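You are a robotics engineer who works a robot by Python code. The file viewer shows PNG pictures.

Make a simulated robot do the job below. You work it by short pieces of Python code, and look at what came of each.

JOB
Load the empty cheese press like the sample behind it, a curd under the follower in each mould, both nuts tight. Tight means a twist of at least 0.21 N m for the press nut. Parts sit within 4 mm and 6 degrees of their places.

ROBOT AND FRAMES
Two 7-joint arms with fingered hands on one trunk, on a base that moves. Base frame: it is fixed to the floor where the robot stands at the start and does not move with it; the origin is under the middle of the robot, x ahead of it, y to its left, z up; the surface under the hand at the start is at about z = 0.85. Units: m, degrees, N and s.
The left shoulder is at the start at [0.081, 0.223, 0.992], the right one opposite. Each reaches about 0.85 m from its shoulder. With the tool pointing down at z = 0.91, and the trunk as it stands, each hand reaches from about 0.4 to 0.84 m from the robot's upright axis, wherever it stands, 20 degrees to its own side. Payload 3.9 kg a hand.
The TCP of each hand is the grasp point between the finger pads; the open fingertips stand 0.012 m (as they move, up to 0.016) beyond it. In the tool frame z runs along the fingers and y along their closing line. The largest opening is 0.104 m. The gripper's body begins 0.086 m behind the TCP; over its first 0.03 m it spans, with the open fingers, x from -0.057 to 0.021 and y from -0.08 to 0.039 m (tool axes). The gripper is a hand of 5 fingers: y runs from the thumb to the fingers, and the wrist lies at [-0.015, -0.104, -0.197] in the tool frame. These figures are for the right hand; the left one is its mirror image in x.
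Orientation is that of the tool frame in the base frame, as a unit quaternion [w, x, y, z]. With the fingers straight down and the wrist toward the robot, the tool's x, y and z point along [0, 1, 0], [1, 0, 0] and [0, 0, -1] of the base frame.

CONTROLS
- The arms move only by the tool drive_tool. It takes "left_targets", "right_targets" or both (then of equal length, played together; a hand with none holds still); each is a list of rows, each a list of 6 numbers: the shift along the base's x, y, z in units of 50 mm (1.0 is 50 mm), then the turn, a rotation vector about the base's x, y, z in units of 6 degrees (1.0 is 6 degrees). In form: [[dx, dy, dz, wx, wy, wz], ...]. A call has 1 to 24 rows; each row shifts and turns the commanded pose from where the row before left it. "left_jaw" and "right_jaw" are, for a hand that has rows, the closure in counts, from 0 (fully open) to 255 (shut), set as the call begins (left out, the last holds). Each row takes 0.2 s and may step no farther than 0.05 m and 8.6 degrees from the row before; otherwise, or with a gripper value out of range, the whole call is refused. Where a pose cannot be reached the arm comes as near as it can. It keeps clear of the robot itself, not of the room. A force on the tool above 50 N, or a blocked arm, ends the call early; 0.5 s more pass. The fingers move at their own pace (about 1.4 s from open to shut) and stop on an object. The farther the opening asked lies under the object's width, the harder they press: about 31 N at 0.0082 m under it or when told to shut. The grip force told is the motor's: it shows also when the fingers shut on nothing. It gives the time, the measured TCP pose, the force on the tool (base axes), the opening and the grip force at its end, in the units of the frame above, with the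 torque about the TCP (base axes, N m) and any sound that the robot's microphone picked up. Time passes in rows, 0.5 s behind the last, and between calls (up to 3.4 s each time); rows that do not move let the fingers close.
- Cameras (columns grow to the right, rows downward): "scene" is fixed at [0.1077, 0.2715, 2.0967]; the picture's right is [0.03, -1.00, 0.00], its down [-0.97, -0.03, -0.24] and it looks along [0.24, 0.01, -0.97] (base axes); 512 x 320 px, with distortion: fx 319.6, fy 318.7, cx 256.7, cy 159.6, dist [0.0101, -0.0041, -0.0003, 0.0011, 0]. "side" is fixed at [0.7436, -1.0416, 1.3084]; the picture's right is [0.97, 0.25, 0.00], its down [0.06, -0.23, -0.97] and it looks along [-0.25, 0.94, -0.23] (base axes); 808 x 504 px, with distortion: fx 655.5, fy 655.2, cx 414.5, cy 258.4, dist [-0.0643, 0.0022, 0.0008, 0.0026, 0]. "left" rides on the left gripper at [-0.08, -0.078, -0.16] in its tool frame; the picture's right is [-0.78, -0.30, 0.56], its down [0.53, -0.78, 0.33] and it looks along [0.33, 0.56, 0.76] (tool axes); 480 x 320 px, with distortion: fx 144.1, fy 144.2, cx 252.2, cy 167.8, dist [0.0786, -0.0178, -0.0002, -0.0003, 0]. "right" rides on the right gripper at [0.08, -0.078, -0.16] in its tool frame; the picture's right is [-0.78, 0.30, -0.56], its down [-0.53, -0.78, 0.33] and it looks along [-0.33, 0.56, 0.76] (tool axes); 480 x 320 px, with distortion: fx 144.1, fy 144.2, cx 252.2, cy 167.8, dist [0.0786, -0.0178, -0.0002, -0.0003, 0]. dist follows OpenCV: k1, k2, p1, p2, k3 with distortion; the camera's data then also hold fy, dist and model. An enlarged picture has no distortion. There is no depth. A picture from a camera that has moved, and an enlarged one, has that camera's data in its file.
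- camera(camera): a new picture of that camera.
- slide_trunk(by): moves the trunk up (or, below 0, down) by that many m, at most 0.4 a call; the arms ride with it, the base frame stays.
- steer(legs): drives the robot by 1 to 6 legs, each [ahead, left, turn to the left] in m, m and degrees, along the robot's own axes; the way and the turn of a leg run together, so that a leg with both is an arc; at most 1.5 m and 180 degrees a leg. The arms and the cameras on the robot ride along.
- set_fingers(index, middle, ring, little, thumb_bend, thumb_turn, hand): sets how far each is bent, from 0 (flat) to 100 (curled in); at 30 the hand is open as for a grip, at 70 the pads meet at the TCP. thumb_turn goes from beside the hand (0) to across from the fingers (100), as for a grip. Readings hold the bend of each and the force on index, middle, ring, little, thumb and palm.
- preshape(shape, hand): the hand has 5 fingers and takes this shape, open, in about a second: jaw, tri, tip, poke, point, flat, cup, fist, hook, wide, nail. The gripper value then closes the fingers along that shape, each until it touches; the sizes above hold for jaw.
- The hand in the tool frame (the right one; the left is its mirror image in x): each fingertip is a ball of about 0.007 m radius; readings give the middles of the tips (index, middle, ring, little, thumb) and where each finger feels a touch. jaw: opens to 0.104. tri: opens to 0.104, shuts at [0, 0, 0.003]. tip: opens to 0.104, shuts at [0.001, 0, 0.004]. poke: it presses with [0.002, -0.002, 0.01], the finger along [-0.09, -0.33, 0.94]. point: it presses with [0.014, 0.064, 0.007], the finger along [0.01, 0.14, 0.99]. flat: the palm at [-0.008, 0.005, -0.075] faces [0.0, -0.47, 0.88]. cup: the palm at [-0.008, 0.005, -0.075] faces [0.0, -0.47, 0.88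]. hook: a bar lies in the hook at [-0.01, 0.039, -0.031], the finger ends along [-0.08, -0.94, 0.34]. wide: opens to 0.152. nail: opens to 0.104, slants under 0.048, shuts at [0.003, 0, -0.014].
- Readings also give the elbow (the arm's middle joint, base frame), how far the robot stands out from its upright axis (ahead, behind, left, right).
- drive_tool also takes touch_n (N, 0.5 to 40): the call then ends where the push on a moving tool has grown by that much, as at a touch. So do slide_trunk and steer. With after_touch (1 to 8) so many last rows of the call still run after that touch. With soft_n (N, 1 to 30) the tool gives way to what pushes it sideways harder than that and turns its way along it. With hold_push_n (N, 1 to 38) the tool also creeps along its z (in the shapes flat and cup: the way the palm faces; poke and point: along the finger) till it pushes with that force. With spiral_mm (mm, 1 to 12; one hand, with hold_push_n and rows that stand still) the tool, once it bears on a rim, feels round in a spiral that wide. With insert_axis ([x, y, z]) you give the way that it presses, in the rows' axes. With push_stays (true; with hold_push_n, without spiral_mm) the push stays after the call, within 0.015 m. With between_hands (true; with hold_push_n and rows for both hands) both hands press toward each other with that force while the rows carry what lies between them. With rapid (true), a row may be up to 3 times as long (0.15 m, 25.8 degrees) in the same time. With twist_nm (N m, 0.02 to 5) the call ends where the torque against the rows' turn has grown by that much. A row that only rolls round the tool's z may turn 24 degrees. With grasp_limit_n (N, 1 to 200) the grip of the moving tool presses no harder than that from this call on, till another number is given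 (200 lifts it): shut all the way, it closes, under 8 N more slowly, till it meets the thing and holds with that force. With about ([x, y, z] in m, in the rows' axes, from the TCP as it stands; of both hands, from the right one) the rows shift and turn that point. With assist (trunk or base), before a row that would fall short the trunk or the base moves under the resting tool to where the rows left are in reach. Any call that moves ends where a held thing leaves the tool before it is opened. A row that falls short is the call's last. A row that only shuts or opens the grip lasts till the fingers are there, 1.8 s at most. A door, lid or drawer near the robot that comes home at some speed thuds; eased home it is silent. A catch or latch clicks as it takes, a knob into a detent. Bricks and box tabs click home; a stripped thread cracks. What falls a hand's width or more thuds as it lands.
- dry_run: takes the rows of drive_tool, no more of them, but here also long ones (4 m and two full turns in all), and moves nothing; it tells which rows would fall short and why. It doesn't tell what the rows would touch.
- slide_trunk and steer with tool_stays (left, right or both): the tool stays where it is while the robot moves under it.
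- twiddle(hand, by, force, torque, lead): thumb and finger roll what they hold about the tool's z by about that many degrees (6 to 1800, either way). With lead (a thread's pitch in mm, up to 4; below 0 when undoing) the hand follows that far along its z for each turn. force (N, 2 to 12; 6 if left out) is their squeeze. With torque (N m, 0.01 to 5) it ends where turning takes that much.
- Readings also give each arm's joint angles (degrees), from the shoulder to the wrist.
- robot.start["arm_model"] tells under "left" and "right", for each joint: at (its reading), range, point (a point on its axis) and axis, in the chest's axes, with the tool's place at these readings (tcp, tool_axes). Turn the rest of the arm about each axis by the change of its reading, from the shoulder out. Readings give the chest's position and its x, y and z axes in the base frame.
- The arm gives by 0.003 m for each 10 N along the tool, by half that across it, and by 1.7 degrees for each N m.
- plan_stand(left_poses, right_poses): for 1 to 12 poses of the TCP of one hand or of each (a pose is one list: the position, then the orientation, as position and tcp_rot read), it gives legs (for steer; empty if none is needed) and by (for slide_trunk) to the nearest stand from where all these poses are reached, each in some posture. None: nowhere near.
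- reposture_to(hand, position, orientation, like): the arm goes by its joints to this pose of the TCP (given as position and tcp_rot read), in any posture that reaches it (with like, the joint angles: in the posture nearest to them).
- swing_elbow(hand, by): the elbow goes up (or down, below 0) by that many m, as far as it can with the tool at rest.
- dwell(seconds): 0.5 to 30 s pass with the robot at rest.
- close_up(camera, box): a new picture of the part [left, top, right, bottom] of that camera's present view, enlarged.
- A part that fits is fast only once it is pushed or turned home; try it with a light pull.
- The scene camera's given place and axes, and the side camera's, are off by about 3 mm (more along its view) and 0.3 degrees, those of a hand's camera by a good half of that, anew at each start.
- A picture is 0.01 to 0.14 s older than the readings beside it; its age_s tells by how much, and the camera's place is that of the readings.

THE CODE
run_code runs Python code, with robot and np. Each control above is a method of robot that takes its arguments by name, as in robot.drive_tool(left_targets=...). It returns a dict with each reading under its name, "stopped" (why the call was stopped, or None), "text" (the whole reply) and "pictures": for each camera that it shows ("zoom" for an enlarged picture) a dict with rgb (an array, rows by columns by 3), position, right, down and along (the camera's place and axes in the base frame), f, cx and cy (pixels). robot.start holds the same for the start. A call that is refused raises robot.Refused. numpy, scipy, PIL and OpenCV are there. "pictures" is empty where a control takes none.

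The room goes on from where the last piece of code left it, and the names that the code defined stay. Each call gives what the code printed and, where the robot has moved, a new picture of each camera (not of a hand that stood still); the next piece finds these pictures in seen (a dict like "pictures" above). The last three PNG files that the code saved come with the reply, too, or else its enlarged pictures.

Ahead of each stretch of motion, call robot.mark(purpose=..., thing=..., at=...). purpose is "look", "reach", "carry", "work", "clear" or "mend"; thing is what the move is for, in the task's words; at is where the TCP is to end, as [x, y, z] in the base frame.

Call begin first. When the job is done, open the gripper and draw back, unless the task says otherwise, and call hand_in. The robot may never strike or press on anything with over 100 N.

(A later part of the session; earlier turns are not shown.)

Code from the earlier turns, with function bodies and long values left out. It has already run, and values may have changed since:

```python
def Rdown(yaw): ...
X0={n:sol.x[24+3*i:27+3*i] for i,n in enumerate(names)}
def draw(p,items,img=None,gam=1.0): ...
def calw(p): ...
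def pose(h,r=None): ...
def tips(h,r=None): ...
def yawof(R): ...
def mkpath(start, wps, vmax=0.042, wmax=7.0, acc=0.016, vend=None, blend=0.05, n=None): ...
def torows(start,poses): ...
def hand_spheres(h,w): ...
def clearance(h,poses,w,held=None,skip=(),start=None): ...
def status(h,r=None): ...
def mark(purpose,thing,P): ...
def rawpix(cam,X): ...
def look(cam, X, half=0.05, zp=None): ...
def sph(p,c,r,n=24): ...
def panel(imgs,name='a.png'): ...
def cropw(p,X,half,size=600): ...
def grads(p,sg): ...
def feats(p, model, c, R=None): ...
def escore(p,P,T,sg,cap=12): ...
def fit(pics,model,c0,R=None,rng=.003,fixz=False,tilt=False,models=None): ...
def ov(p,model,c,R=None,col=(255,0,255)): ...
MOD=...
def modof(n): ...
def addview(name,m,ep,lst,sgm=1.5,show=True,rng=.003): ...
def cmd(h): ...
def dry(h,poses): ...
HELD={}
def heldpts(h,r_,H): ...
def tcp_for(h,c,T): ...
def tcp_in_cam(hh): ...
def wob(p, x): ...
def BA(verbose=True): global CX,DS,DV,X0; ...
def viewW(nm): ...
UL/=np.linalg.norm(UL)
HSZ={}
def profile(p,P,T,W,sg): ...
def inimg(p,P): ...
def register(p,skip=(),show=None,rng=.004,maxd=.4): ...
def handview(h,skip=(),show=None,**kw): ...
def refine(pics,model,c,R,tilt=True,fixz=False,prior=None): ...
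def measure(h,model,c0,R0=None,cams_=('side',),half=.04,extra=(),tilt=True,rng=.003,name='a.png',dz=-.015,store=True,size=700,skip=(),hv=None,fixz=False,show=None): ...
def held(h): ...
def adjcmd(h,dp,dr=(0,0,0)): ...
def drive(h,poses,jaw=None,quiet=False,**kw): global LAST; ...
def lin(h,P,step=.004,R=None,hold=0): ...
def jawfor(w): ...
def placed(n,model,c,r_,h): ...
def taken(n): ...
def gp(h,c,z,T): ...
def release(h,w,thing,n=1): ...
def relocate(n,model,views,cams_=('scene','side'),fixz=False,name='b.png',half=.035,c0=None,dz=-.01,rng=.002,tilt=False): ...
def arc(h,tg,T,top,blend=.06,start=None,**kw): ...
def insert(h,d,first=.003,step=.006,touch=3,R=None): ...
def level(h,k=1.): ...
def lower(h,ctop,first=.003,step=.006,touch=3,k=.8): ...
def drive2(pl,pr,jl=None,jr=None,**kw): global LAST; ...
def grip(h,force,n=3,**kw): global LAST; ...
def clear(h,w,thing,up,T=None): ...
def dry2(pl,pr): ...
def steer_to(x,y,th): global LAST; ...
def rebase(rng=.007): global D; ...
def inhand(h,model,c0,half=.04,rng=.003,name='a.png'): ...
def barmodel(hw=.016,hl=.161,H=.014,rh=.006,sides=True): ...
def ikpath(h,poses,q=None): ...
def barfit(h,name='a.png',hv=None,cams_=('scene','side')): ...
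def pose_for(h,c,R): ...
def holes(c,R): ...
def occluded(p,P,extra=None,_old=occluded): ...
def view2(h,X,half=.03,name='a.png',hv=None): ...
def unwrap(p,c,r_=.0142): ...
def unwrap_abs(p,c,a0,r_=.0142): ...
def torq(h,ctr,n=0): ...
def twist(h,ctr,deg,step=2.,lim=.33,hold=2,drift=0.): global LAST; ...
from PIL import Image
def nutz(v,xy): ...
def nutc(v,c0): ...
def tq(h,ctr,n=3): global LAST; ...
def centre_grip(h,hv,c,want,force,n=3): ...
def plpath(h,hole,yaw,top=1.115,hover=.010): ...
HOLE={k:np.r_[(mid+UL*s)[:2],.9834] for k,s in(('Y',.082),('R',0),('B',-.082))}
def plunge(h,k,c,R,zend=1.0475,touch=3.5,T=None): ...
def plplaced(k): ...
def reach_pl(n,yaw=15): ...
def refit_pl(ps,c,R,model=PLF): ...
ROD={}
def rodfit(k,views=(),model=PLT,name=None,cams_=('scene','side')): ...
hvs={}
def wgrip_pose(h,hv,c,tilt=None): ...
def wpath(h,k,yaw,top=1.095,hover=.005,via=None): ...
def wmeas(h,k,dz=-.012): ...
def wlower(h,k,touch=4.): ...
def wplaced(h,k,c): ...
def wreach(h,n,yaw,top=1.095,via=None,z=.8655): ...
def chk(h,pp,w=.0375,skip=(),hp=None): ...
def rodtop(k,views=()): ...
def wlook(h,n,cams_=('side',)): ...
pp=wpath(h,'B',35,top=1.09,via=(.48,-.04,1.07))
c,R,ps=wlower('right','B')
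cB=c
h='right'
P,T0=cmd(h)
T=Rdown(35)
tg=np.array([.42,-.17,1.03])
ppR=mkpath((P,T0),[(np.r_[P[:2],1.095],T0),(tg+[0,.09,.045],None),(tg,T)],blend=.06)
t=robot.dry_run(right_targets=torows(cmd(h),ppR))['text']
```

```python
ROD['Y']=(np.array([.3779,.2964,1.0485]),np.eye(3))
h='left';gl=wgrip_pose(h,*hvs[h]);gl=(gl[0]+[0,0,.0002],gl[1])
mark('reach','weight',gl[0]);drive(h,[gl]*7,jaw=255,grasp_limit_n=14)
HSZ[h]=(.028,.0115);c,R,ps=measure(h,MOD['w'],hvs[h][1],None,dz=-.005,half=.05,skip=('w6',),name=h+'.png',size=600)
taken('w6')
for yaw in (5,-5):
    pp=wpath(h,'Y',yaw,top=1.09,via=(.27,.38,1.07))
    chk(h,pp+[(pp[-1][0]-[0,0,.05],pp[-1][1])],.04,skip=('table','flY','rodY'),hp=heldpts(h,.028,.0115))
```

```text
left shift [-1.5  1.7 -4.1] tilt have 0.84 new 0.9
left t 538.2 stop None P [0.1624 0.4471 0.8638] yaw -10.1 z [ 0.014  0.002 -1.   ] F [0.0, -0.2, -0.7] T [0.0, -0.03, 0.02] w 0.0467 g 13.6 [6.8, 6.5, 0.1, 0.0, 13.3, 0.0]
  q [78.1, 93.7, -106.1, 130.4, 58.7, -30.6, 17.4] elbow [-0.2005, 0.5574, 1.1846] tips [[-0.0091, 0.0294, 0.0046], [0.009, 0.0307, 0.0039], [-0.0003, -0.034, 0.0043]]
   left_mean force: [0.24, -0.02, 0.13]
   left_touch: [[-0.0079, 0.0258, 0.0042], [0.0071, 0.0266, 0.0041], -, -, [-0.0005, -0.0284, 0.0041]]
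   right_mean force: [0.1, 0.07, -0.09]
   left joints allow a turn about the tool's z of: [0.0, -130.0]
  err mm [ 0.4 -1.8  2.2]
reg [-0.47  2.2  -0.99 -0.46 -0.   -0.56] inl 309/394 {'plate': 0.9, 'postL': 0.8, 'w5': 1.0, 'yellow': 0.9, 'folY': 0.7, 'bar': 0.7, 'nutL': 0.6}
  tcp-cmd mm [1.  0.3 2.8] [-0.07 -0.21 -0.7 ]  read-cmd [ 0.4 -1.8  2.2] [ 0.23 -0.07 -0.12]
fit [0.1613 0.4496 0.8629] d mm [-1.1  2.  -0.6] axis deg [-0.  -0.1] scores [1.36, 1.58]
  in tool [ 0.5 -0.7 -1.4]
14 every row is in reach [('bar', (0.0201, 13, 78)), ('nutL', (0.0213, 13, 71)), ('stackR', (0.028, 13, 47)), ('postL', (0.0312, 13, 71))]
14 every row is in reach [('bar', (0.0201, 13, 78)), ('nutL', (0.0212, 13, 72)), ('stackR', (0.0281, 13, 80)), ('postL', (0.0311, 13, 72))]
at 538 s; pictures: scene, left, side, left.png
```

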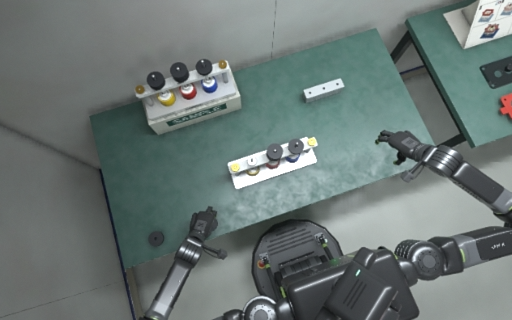

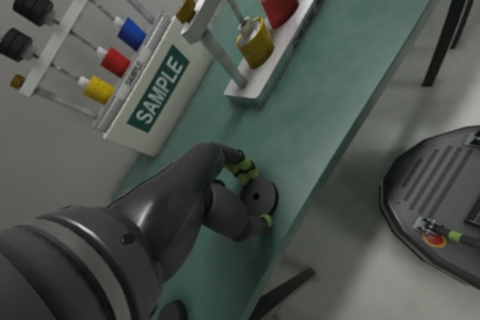

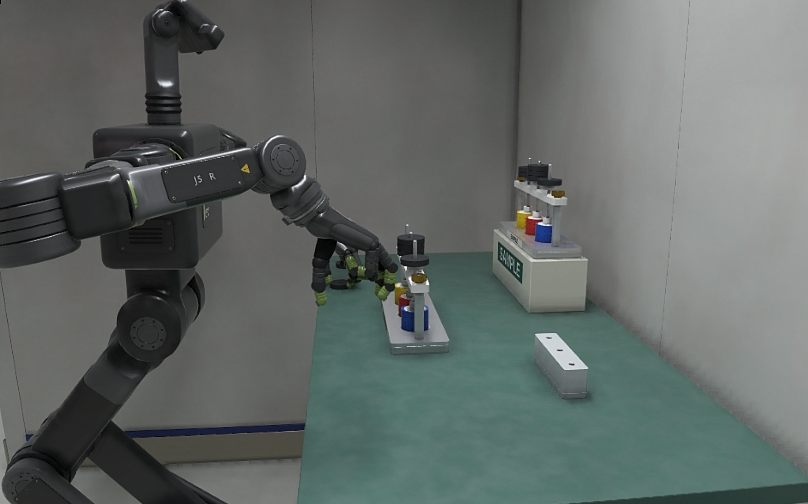

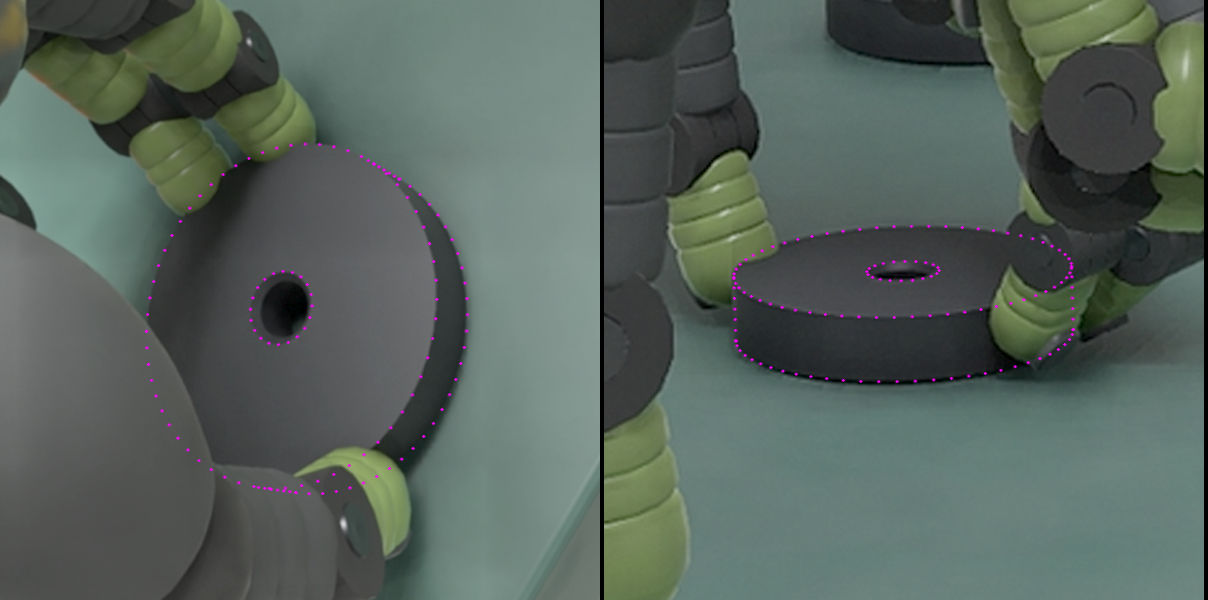

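```python
h='left';pp=wpath(h,'Y',5,top=1.092,hover=.0065,via=(.27,.38,1.07))
mark('carry','weight',pp[-1][0]);drive(h,pp)
RT=[('s',.004,-.002,-.02),('c',.003,0,'all')]
c,R,ps=wmeas(h,'Y')
```

```text
left t 541.9 stop None P [0.3794 0.2943 1.066 ] yaw 4.8 z [ 0.006 -0.003 -1.   ] F [-0.1, 0.7, -2.4] T [0.0, -0.02, -0.01] w 0.0462 g 14.0 [6.6, 6.5, 0.1, 0.1, 13.0, 0.0]
  q [100.8, 42.2, -86.8, 116.0, 68.1, -75.7, 60.8] elbow [0.0805, 0.5328, 1.2312] tips [[-0.0097, 0.0306, 0.0042], [0.0088, 0.0293, 0.0044], [-0.0003, -0.034, 0.0043]]
   left_touch: [[-0.0077, 0.0262, 0.0041], [0.0082, 0.0252, 0.004], -, -, [0.0002, -0.028, 0.0028]]
   left joints allow a turn about the tool's z of: [200.0, -150.0]
  err mm [ 0.7 -1.6  0.9]
reg [-0.1   0.63 -0.96  0.1   0.01 -0.03] inl 545/766 {'plate': 1.0, 'postL': 0.7, 'postR': 0.6, 'blue': 1.0, 'folB': 0.7, 'red': 0.9, 'yellow': 0.9, 'folR': 0.6, 'folY': 0.4, 'bar': 0.4, 'nutR': 1.0, 'nutL': 0.8}
  tcp-cmd mm [ 2.9 -0.6  1.3] [ 0.1   0.05 -0.2 ]  read-cmd [ 0.7 -1.6  0.9] [-0.14  0.4  -0.2 ]
fit [0.3792 0.2947 1.0657] d mm [ 1.3 -1.7 -0.8] axis deg [0.1 0.4] scores [1.44, 1.81]
  in tool [-1.3  0.4 -0.5]
hole bottom - rod top mm [ 1.3 -1.8  5.7]
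at 542 s; pictures: scene, left, side, a.png
```

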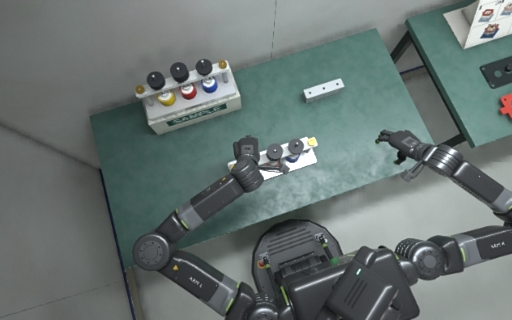

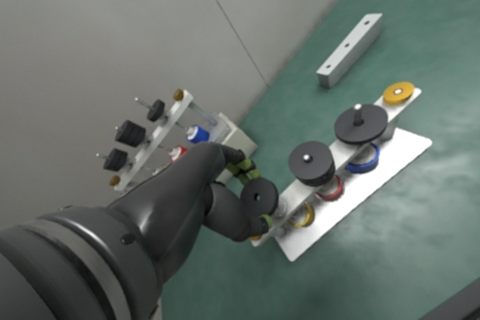

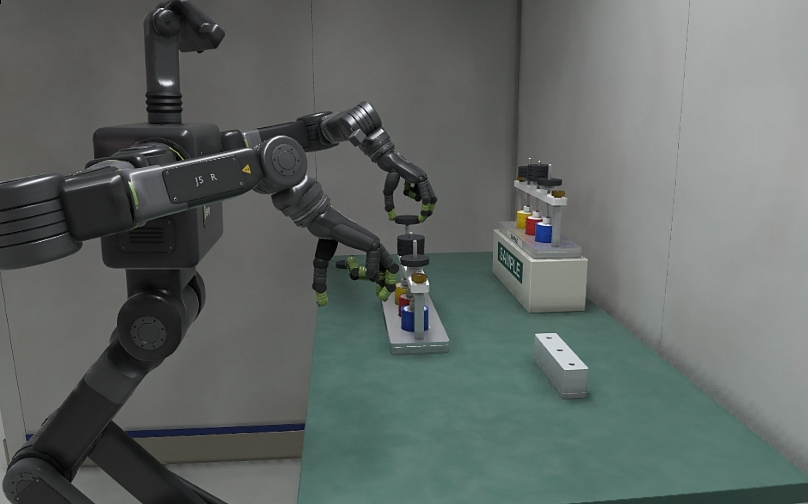

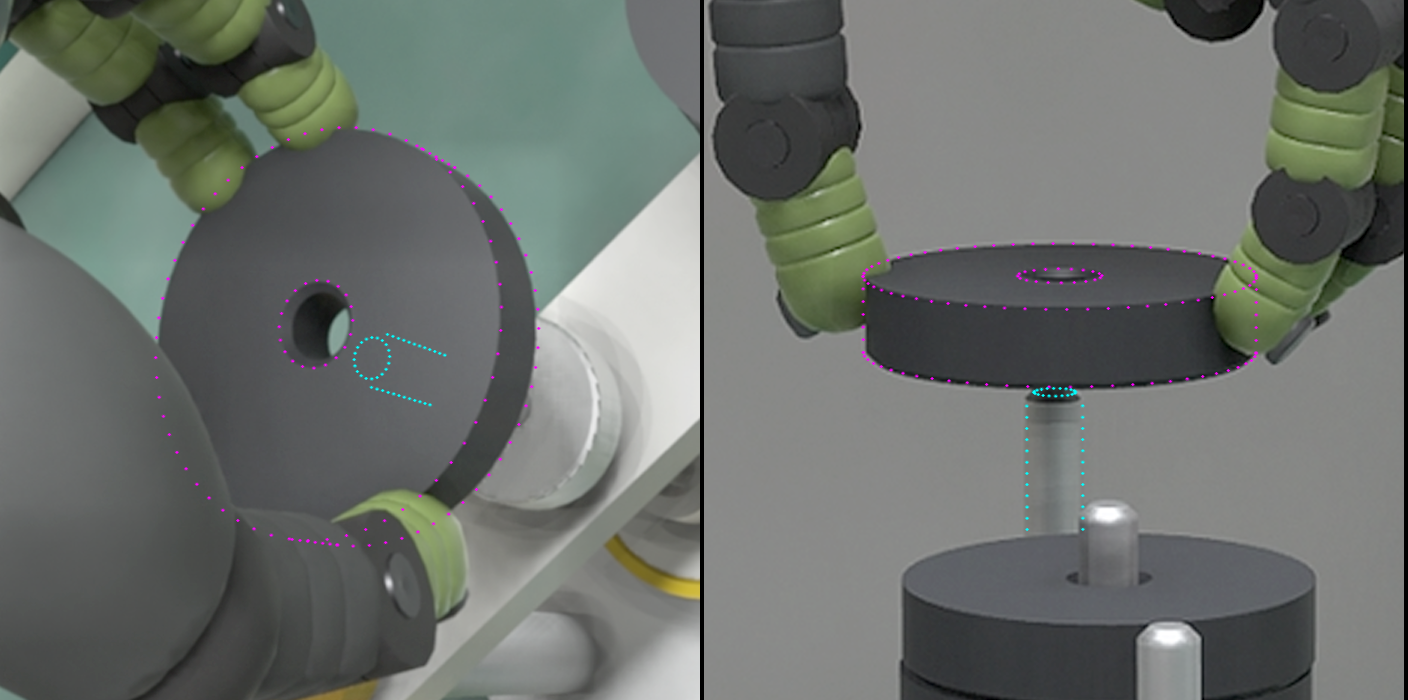

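```python
ROD['Y']=(ROD['Y'][0]+[-.0003,-.0002,0],ROD['Y'][1])
c,R,ps=wlower('left','Y');cY=c
for yaw in (20,10,0,-10):
    print(yaw);chk('left',wreach('left','w5',yaw,top=1.098,via=(.22,.52,1.06)),skip=('w5','table','flY'))
```

```text
left t 544.9 stop stopped in row 11 (left hand): the force on the tool changed by as much as was asked; the commanded pose now lies on the row's line, as far along as the tool got P [0.3783 0.2959 1.0155] yaw 4.9 z [ 0.006  0.    -1.   ] F [0.1, 1.3, -0.6] T [0.02, 0.03, 0.02] w 0.0467 g 14.2 [6.9, 7.2, 0.1, 0.0, 13.9, 0.1]
  q [96.5, 43.0, -90.8, 117.9, 61.3, -72.0, 63.8] elbow [0.0771, 0.5339, 1.2082] tips [[-0.0091, 0.0297, 0.0039], [0.0088, 0.0293, 0.0044], [-0.0003, -0.034, 0.0043]]
   left_touch: [[-0.0072, 0.0257, 0.0038], [0.0076, 0.026, 0.0035], -, -, [0.0004, -0.0287, 0.0034]]
   left joints allow a turn about the tool's z of: [210.0, -150.0]
   stopped in row 11 (left hand): the force on the tool changed by as much as was asked; the commanded pose now lies on the row's line, as far along as the tool got
  err mm [ 1.3 -1.3  3.3]
reg [ 0.21  0.45 -0.64  0.09  0.06  0.02] inl 559/809 {'plate': 0.9, 'postL': 0.5, 'postR': 0.7, 'blue': 1.0, 'folB': 0.7, 'red': 1.0, 'yellow': 0.9, 'folR': 0.4, 'folY': 0.4, 'bar': 0.4, 'nutR': 1.0}
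  tcp-cmd mm [ 2.1 -0.7  0.3] [ 0.15  0.16 -0.17]  read-cmd [ 1.3 -1.3 -0.1] [ 0.02  0.41 -0.12]
fit [0.3769 0.2964 1.0155] d mm [-0.5  0.3 -0.7] axis deg [ 0.2 -0.5] scores [1.42, 0.67]
  in tool [-0.9 -0.1  0.1]
top expected 1.0148
20
18 every row is in reach [('rodY', (0.0174, 0, 14)), ('bar', (0.0263, 0, 0)), ('stackR', (0.0383, 0, 5)), ('nutL', (0.0421, 0, 0))]
10
18 every row is in reach [('rodY', (0.0174, 0, 14)), ('bar', (0.0263, 0, 0)), ('stackR', (0.0383, 0, 5)), ('nutL', (0.0421, 0, 0))]
0
18 every row is in reach [('rodY', (0.0174, 0, 14)), ('bar', (0.0263, 0, 0)), ('stackR', (0.0383, 0, 5)), ('nutL', (0.0421, 0, 0))]
-10
18 every row is in reach [('rodY', (0.0174, 0, 14)), ('bar', (0.0263, 0, 0)), ('stackR', (0.0383, 0, 5)), ('nutL', (0.0421, 0, 0))]
at 545 s; pictures: scene, left, side, a.png
```

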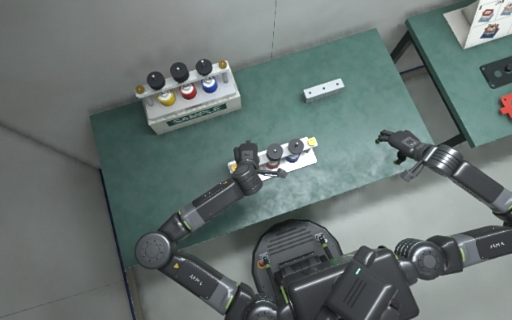

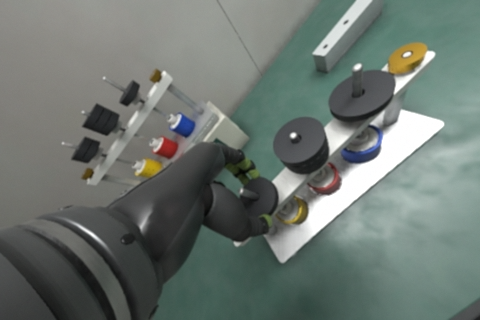

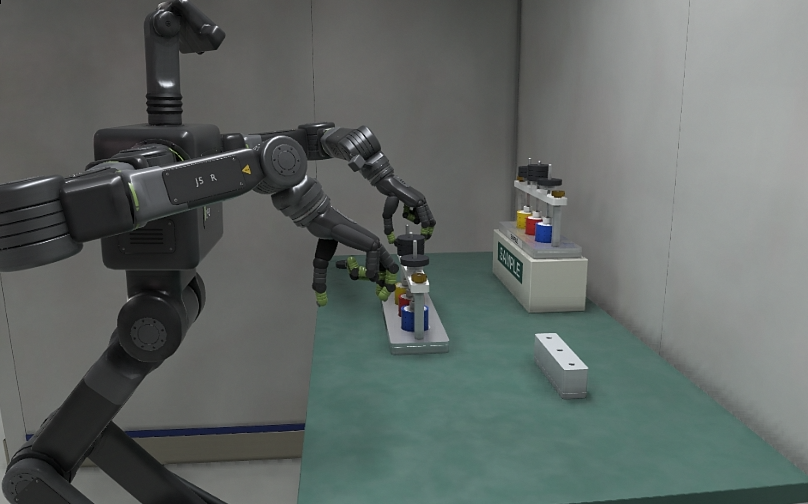

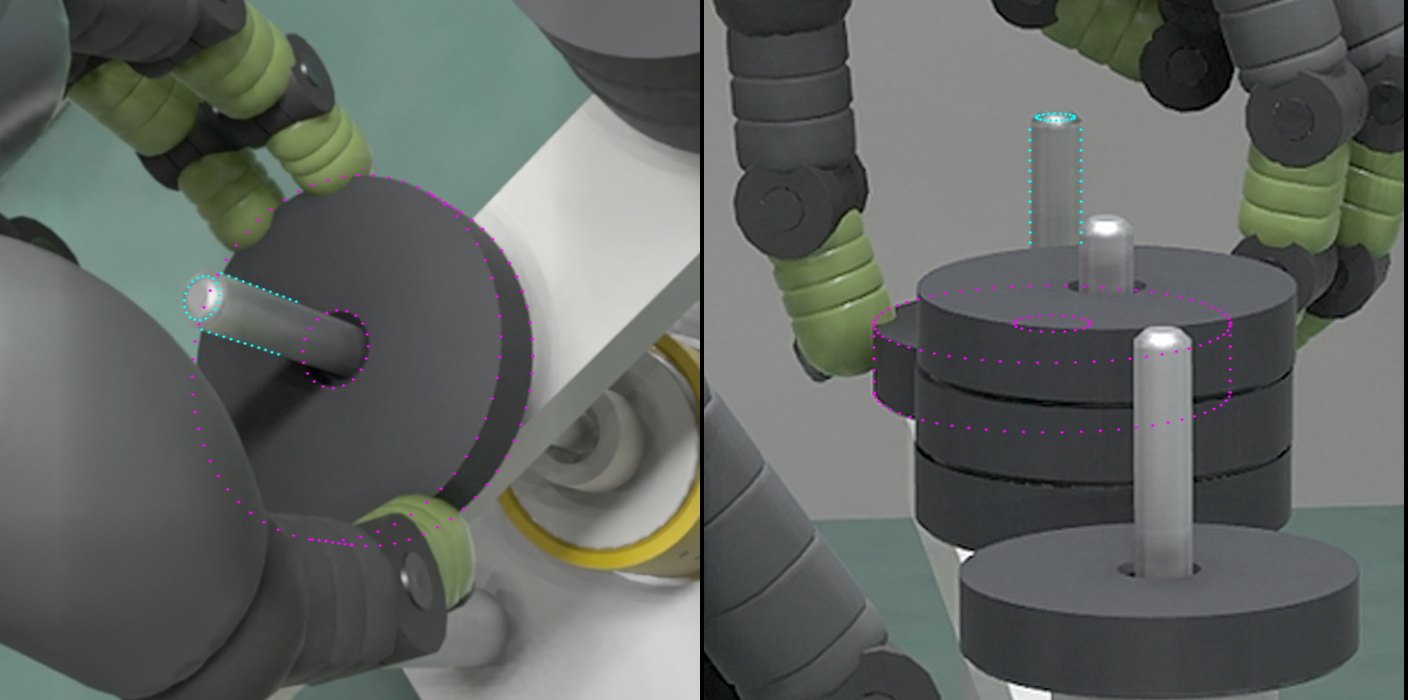

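```python
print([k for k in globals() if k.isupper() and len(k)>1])
p=robot.close_up(camera='side',box=[0,380,330,504])['pictures']['zoom'];Image.fromarray(p['rgb']).save('a.png')
q=robot.close_up(camera='scene',box=[0,100,256,320])['pictures']['zoom'];Image.fromarray(q['rgb']).save('b.png')
print(p['rgb'].shape,q['rgb'].shape)
```

```text
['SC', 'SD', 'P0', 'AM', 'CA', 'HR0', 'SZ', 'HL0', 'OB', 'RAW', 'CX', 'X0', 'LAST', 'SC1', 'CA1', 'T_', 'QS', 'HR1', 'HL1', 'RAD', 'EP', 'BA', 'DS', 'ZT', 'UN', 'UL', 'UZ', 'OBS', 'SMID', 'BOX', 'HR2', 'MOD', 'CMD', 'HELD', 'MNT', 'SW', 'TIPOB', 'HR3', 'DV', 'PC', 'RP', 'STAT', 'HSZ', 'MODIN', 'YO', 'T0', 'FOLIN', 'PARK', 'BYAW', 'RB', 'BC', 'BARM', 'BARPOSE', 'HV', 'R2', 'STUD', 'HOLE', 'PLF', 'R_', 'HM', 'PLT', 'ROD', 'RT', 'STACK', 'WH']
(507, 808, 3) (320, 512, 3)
at 545 s; pictures: a.png, b.png
```

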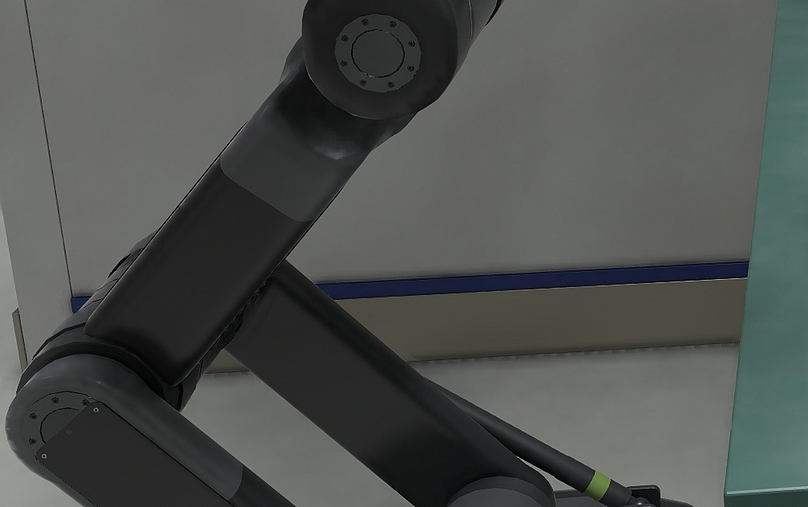

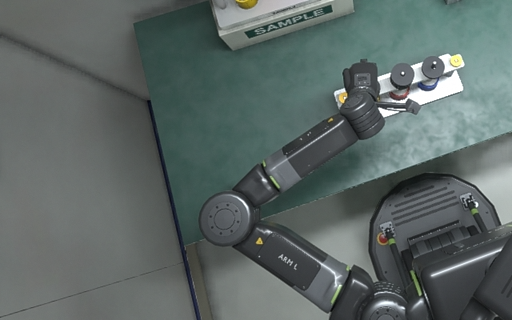

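```python
def floorpt(p,u,v,z=0):
    d=np.array(p['along'])+np.array(p['right'])*(u-p['cx'])/p['f']+np.array(p['down'])*(v-p['cy'])/p['f'];o=np.array(p['position']);return o+d*(z-o[2])/d[2]
a,b=floorpt(p,215,373),floorpt(p,735,343);print(a,b,a@UL,b@UL)
print('elbow at nut2',np.array([-.2316,.543,0])@UL,'w5',X0['w5']@UL,'w4',X0['w4']@UL)
```

```text
[-0.9838  0.6997  0.    ] [-0.2376  0.9857  0.    ] 1.0053628475565681 1.0055121346893816
elbow at nut2 0.5899174838975215 w5 0.5675878750522519 w4 0.43649710739136455
at 545 s; pictures: none, as the robot has not moved
```

```python
h='left';wplaced(h,'Y',cY);pp=wreach(h,'w5',8,top=1.098,via=(.22,.52,1.06))
release(h,.076,'weight',n=1)
mark('reach','weight',pp[-1][0]);drive(h,pp)
wlook('left','w5',cams_=('side',));
m=[('s',.004,-.002,-.016),('c',.003,0,'all')];c0=ROD['Y'][0];ps=[look(c_,c0+[0,0,-.012],.04) for c_ in('scene','side')]
c,R,s=fit(ps,m,c0,rng=.003,fixz=True);c,R=refine(ps,m,c,np.eye(3),False,True);print('rod',c,((c-c0)*1000).round(1));cYrod=c
panel([draw(q,[ov(q,m,c,R)],gam=.8) for q in [cropw(p,c+[0,0,-.012],.035,450) for p in ps]],'r.png')
```

```text
opened 0.0755 [0.0, 0.1, 0.0, 0.1, 0.0, 0.1] [0.4, 0.3, -0.2] []
left t 551.2 stop None P [0.1038 0.6469 0.8657] yaw 7.8 z [ 0.011  0.006 -1.   ] F [1.0, 0.7, -0.1] T [0.01, 0.03, 0.01] w 0.0755 g 0.1 [0.0, 0.0, 0.0, 0.0, 0.0, 0.0]
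  q [88.9, 103.8, -110.6, 103.3, 99.8, -31.0, -23.3] elbow [-0.2529, 0.5315, 1.1834] tips [[-0.0082, 0.0433, 0.0044], [0.0085, 0.0453, 0.0034], [-0.0005, -0.0456, 0.003]]
   left joints allow a turn about the tool's z of: [160.0, 0.0]
  err mm [2.2 0.4 0.2]
reg [-0.23 -0.93 -0.05  0.03 -0.01  0.  ] inl 85/94 {'w5': 0.9}
  tcp-cmd mm [2.3 0.1 1.3] [ 0.48 -0.1  -0.29]  read-cmd [2.2 0.4 0.2] [ 0.27  0.07 -0.2 ]
w5 at [0.1006 0.6464 0.8635] d mm [0. 0. 0.] axis [ 0. -0.] [1.72, 1.11]
left weight in tool [ 0.2 -3.3  3.3] [0.1039 0.6466 0.8668] read z 0.8657
rod [0.3778 0.2953 1.0485] [ 0.2 -0.9  0. ]
at 551 s; pictures: scene, left, side, left.png, r.png
```

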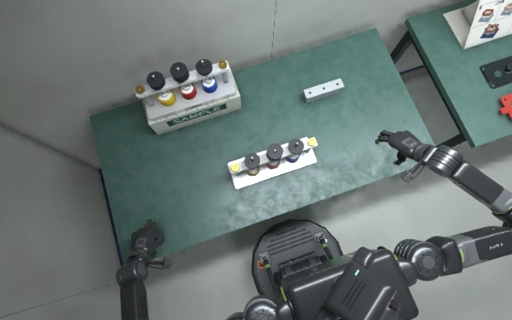

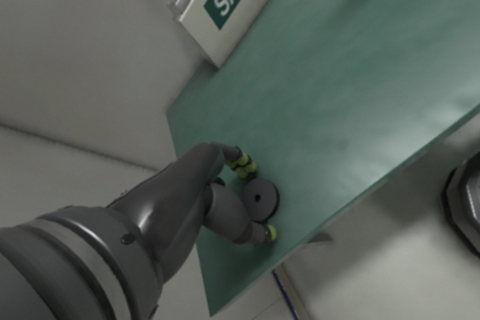

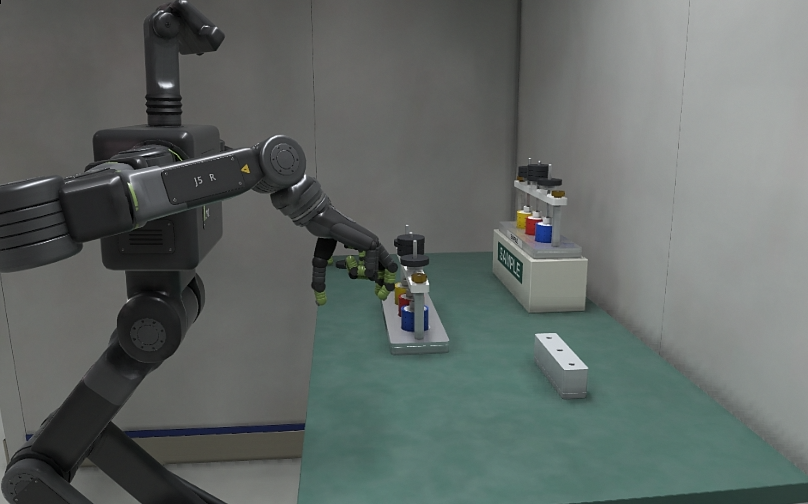

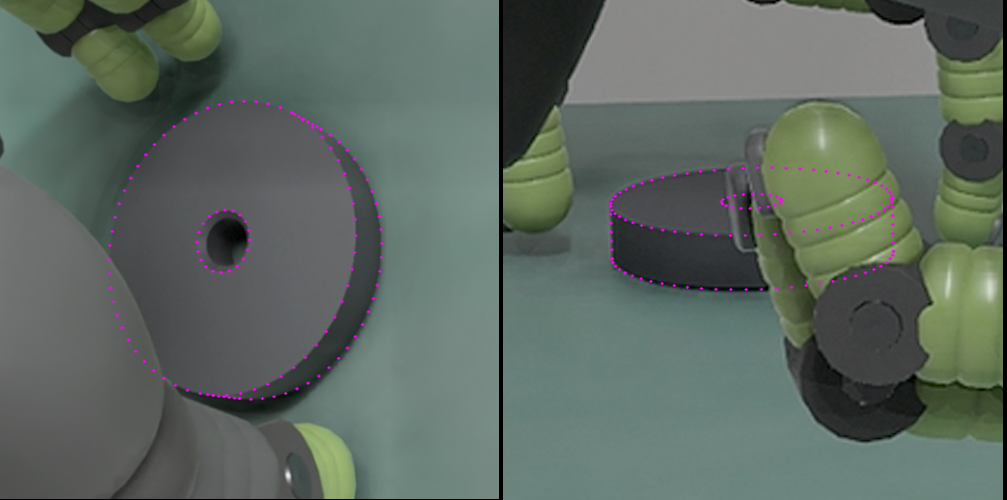

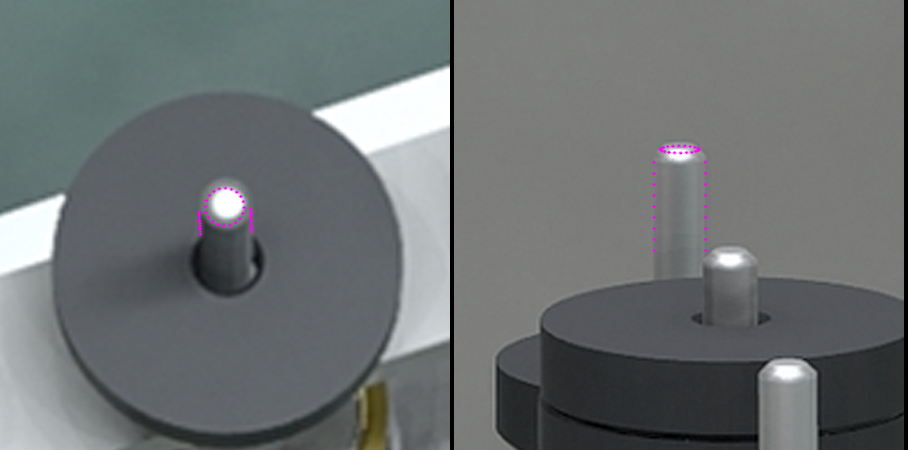

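```python
ROD['Y']=(cYrod+[.0002,-.0002,0],np.eye(3))
h='left';gl=wgrip_pose(h,*hvs[h]);gl=(gl[0]+[0,0,.0001],gl[1])
mark('reach','weight',gl[0]);drive(h,[gl]*8,jaw=255,grasp_limit_n=14)
HSZ[h]=(.028,.0115);c,R,ps=measure(h,MOD['w'],hvs[h][1],None,dz=-.005,half=.05,name=h+'.png',size=600)
taken('w5')
pp=wpath(h,'Y',5,top=1.092,hover=.0065,via=(.24,.48,1.07))
chk(h,pp+[(pp[-1][0]-[0,0,.038],pp[-1][1])],.04,skip=('table','flY','rodY','stackY'),hp=heldpts(h,.028,.0115))
```

```text
left shift [-2.3 -0.1 -3.1] tilt have 0.86 new 0.9
left t 553.3 stop None P [0.1006 0.6448 0.8626] yaw 7.8 z [ 0.011  0.006 -1.   ] F [0.7, -0.3, -0.9] T [-0.02, 0.02, -0.01] w 0.0464 g 14.2 [6.2, 6.4, 0.0, 0.0, 13.1, 0.1]
  q [88.6, 104.0, -111.1, 103.6, 99.8, -30.3, -23.5] elbow [-0.2542, 0.5348, 1.1823] tips [[-0.0088, 0.0291, 0.0044], [0.0096, 0.0299, 0.004], [0.0008, -0.0341, 0.0029]]
   left_mean force: [0.29, -0.3, -0.11]
   left_touch: [[-0.0073, 0.0245, 0.004], [0.0096, 0.0263, 0.0037], -, -, [0.0001, -0.0294, 0.0035]]
   right_mean force: [0.1, -0.06, 0.08]
   left joints allow a turn about the tool's z of: [160.0, 0.0]
  err mm [ 1.3 -1.6  0.1]
reg [ 1.82  0.27  0.11  0.03 -0.   -0.  ] inl 72/89 {'w5': 0.8}
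  tcp-cmd mm [ 4.4 -1.8  1.2] [ 0.47 -0.17 -0.4 ]  read-cmd [ 1.3 -1.6  0.1] [ 0.27  0.11 -0.2 ]
fit [0.1005 0.6463 0.8637] d mm [-0.1 -0.1  0.2] axis deg [ 0.5 -0.3] scores [1.15, 0.87]
  in tool [-0.3  1.2 -1.3]
18 every row is in reach [('stackR', (0.0266, 17, 48)), ('nutL', (0.0291, 17, 72)), ('bar', (0.0336, 17, 81)), ('postL', (0.0371, 17, 72))]
at 553 s; pictures: scene, left, side, left.png
```

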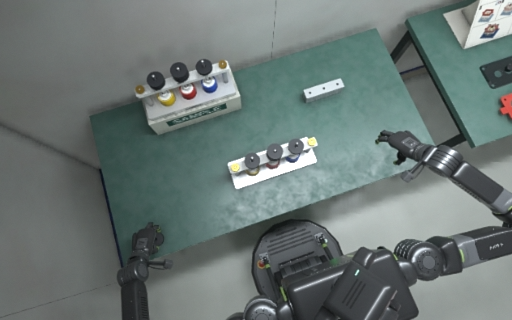

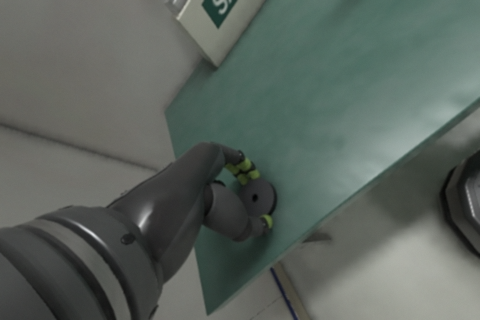

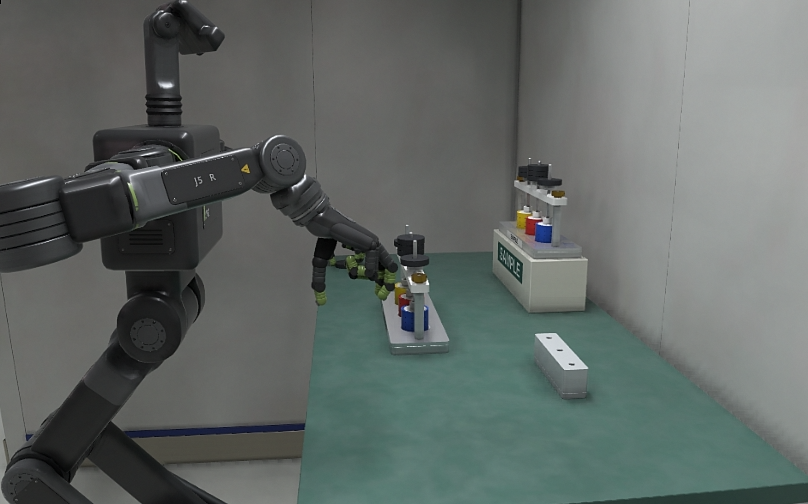

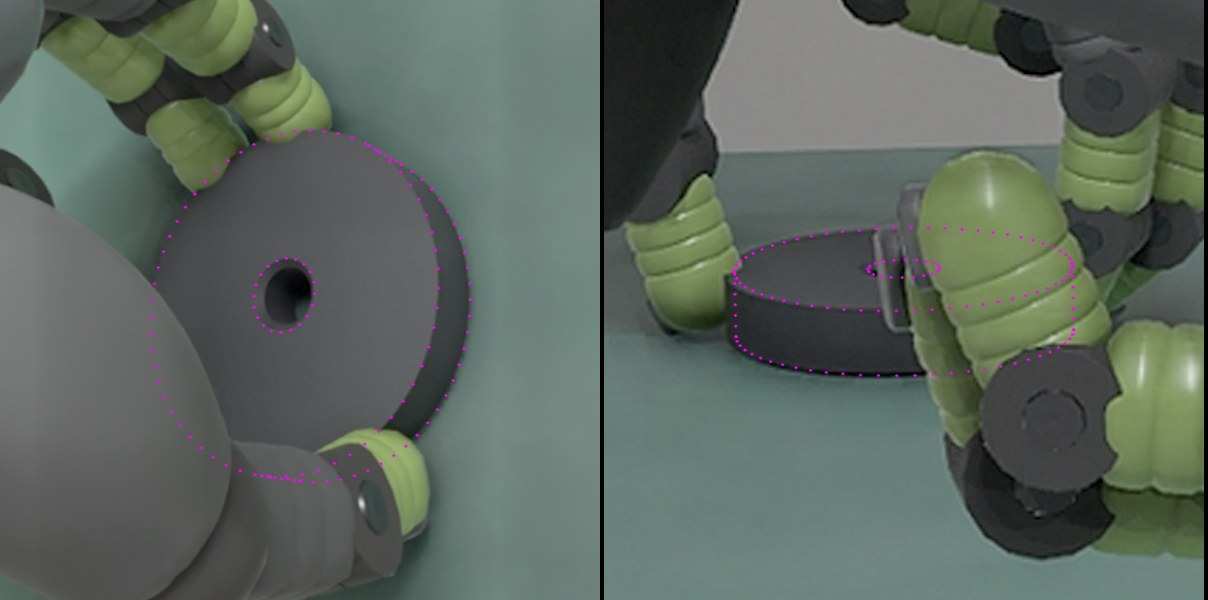

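```python
h='left';P,T=cmd(h);HELD[h]=(np.array([-.0008,-.0002,-.0006]),T.T@np.eye(3))
pp=wpath(h,'Y',5,top=1.092,hover=.006,via=(.24,.48,1.07))
mark('carry','weight',pp[-1][0]);drive(h,pp)
c,R,ps=wmeas(h,'Y')
```

```text
left t 557.8 stop None P [0.3781 0.2943 1.0636] yaw 5.1 z [ 0.012  0.008 -1.   ] F [-0.1, 0.0, -2.1] T [-0.01, 0.01, -0.01] w 0.0456 g 13.8 [7.0, 6.6, 0.0, 0.0, 13.4, 0.0]
  q [101.2, 42.2, -87.6, 116.6, 67.4, -75.9, 61.8] elbow [0.0817, 0.5329, 1.2308] tips [[-0.0088, 0.0291, 0.0044], [0.0078, 0.0315, 0.0032], [-0.0012, -0.0336, 0.0034]]
   left_touch: [[-0.0085, 0.0251, 0.004], [0.0076, 0.026, 0.0045], -, -, [0.0003, -0.0283, 0.0026]]
   left joints allow a turn about the tool's z of: [200.0, -150.0]
  err mm [-0.  -1.6 -1.8]
reg [ 0.92  0.84 -0.41  0.07  0.   -0.02] inl 550/805 {'plate': 1.0, 'postL': 0.6, 'postR': 0.6, 'blue': 1.0, 'folB': 0.7, 'red': 0.9, 'yellow': 0.9, 'folR': 0.5, 'folY': 0.4, 'bar': 0.4, 'nutR': 1.0, 'nutL': 0.8}
  tcp-cmd mm [ 1.8 -0.7 -0.4] [ 0.55 -0.11  0.15]  read-cmd [-0.  -1.6 -1.8] [0.37 0.02 0.13]
fit [0.3773 0.2966 1.0651] d mm [-0.7  1.4 -0.9] axis deg [0.8 0.9] scores [1.28, 1.79]
  in tool [ 0.7 -0.8  0.3]
hole bottom - rod top mm [-0.9  1.3  5.1]
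at 558 s; pictures: scene, left, side, a.png
```

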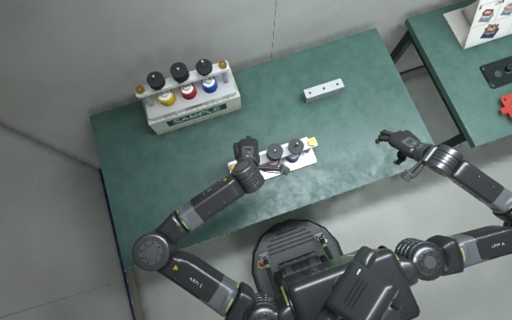

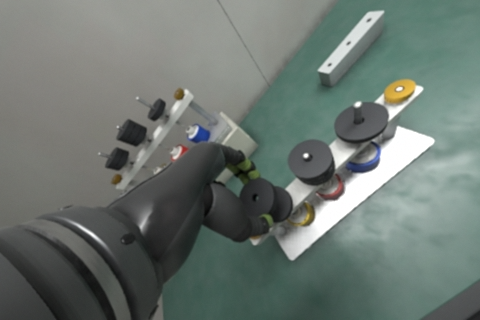

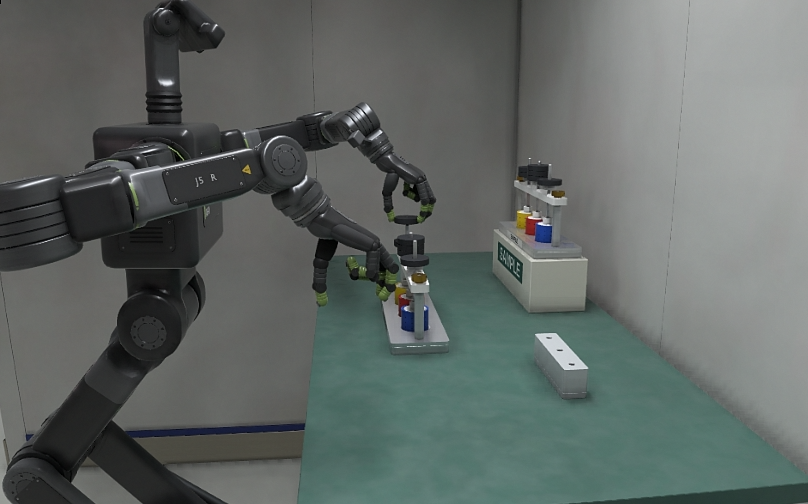

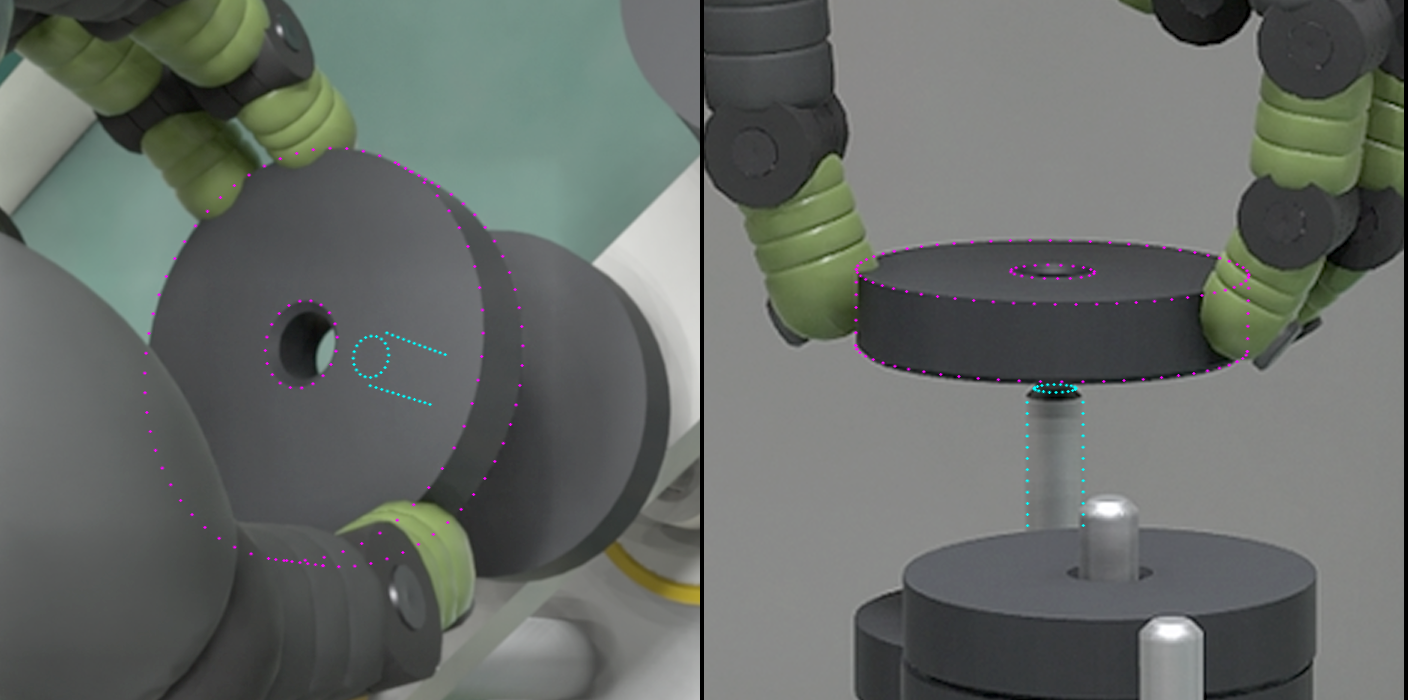

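```python
c,R,ps=wlower('left','Y');cY2=c
h='left';P,T0=cmd(h);T=Rdown(5);tg=np.array([.27,.50,1.06])
ppL=mkpath((P,T0),[(np.r_[P[:2],1.10],T0),(tg+[.04,-.08,.03],None),(tg,T)],blend=.06)
chk(h,ppL,skip=('flY','stackY'))
```

```text
left t 559.9 stop None P [0.3803 0.293  1.0268] yaw 5.3 z [ 0.016  0.018 -1.   ] F [-1.5, 0.0, 1.2] T [0.03, 0.01, 0.01] w 0.0458 g 14.3 [6.9, 6.7, 0.1, 0.1, 13.7, 0.0]
  q [96.7, 42.2, -89.8, 118.0, 60.7, -73.8, 64.4] elbow [0.0864, 0.5317, 1.2107] tips [[-0.0088, 0.0291, 0.0044], [0.0078, 0.0315, 0.0032], [-0.0012, -0.0336, 0.0034]]
   left_touch: [[-0.0079, 0.0252, 0.0038], [0.0085, 0.0258, 0.0046], -, -, [-0.0001, -0.0281, 0.0027]]
   left joints allow a turn about the tool's z of: [210.0, -140.0]
  err mm [ 1.7 -1.7  1.6]
reg [ 1.46  0.75  0.08  0.15  0.04 -0.03] inl 553/816 {'plate': 1.0, 'postL': 0.6, 'postR': 0.6, 'blue': 0.9, 'folB': 0.8, 'red': 0.9, 'yellow': 0.9, 'folR': 0.3, 'folY': 0.4, 'bar': 0.4, 'nutR': 1.0}
  tcp-cmd mm [ 2.3 -0.3  2.1] [ 0.44 -0.01  0.17]  read-cmd [ 1.7 -1.7  1.6] [0.32 0.35 0.3 ]
fit [0.3782 0.2955 1.0273] d mm [0.4 0.2 2.4] axis deg [0.4 0.2] scores [1.21, 0.74]
  in tool [ 0.9 -0.3 -2.1]
top expected 1.0269
11 every row is in reach [('rodY', (0.0179, 0, 14)), ('bar', (0.0337, 0, 0)), ('stackR', (0.036, 0, 5)), ('nutL', (0.0473, 0, 0))]
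at 560 s; pictures: scene, left, side, a.png
```

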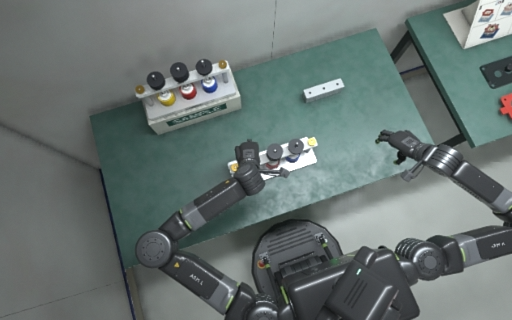

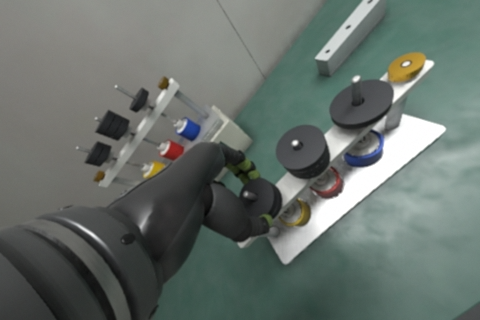

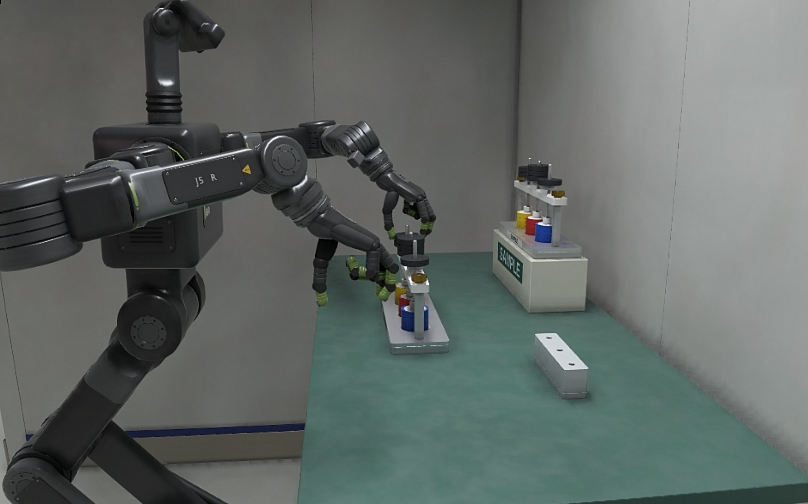

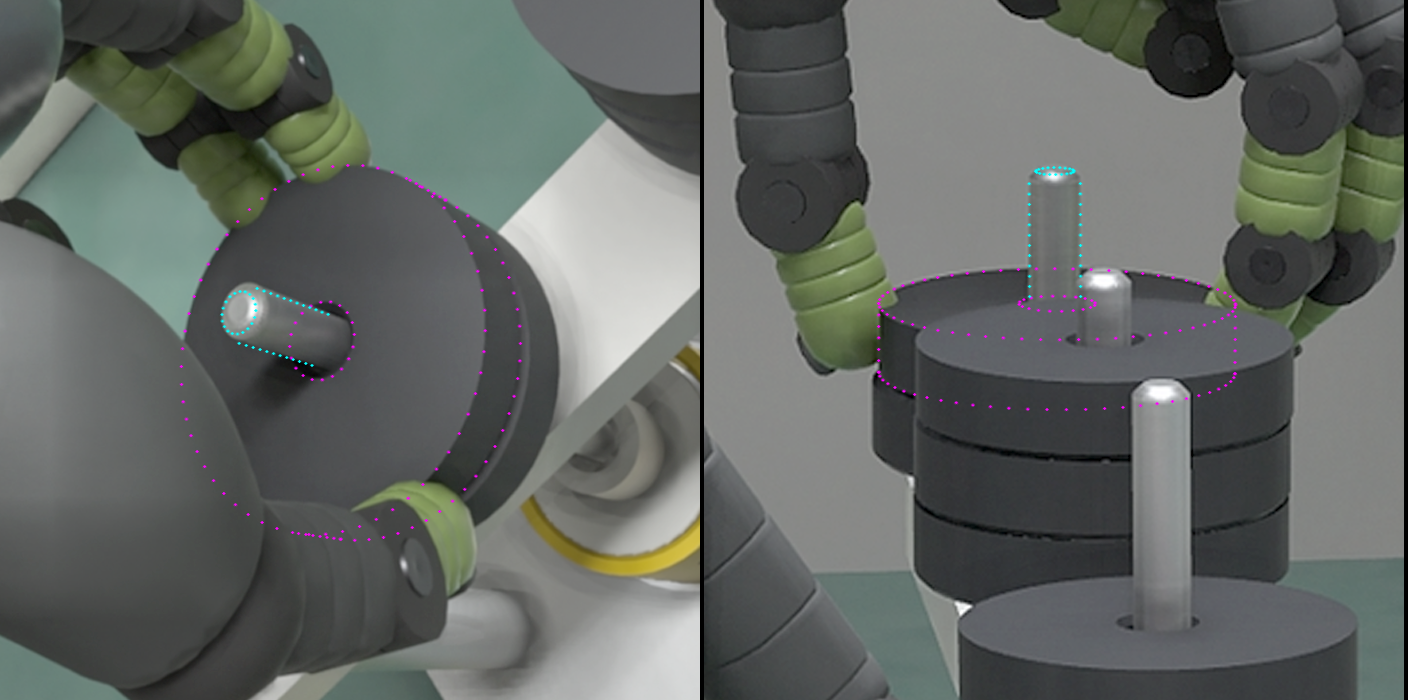

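```python
h='left';wplaced(h,'Y',cY2)
release(h,.076,'weight',n=1)
mark('clear','weight',ppL[-1][0]);drive(h,ppL)
S1=np.array([.636,.542,1.09]);S2=np.r_[HOLE['R'][:2],.97]
g=lambda c_,S,hf,sz:(255*(cropw(look(c_,S,hf*1.1),S,hf,sz)['rgb']/255.)**.7).astype(np.uint8)
panel([g('scene',S1,.18,800),g('scene',S2,.18,800)],'top.png')
panel([g('side',S1,.13,800),g('side',S2,.13,800)],'side.png')
panel([g('right',S2,.17,800),g('left',S2,.17,800)],'hands.png')
```

```text
opened 0.0771 [0.0, 0.0, 0.0, 0.0, 0.0, 0.0] [-0.4, -0.4, -0.5] []
left t 564.7 stop None P [0.2701 0.4977 1.0596] yaw 5.1 z [-0.002  0.007 -1.   ] F [1.0, 0.5, 0.5] T [0.0, 0.0, 0.01] w 0.0771 g 0.1 [0.1, 0.0, 0.0, 0.0, 0.1, 0.0]
  q [98.0, 78.8, -83.7, 117.3, 81.6, -66.8, 24.8] elbow [-0.1199, 0.5759, 1.2018] tips [[-0.0085, 0.0454, 0.0043], [0.0081, 0.045, 0.0052], [0.0003, -0.0456, 0.0027]]
   left joints allow a turn about the tool's z of: [180.0, -160.0]
  err mm [ 0.1 -2.3 -0.4]
at 565 s; pictures: scene, left, side, top.png, side.png, hands.png
```

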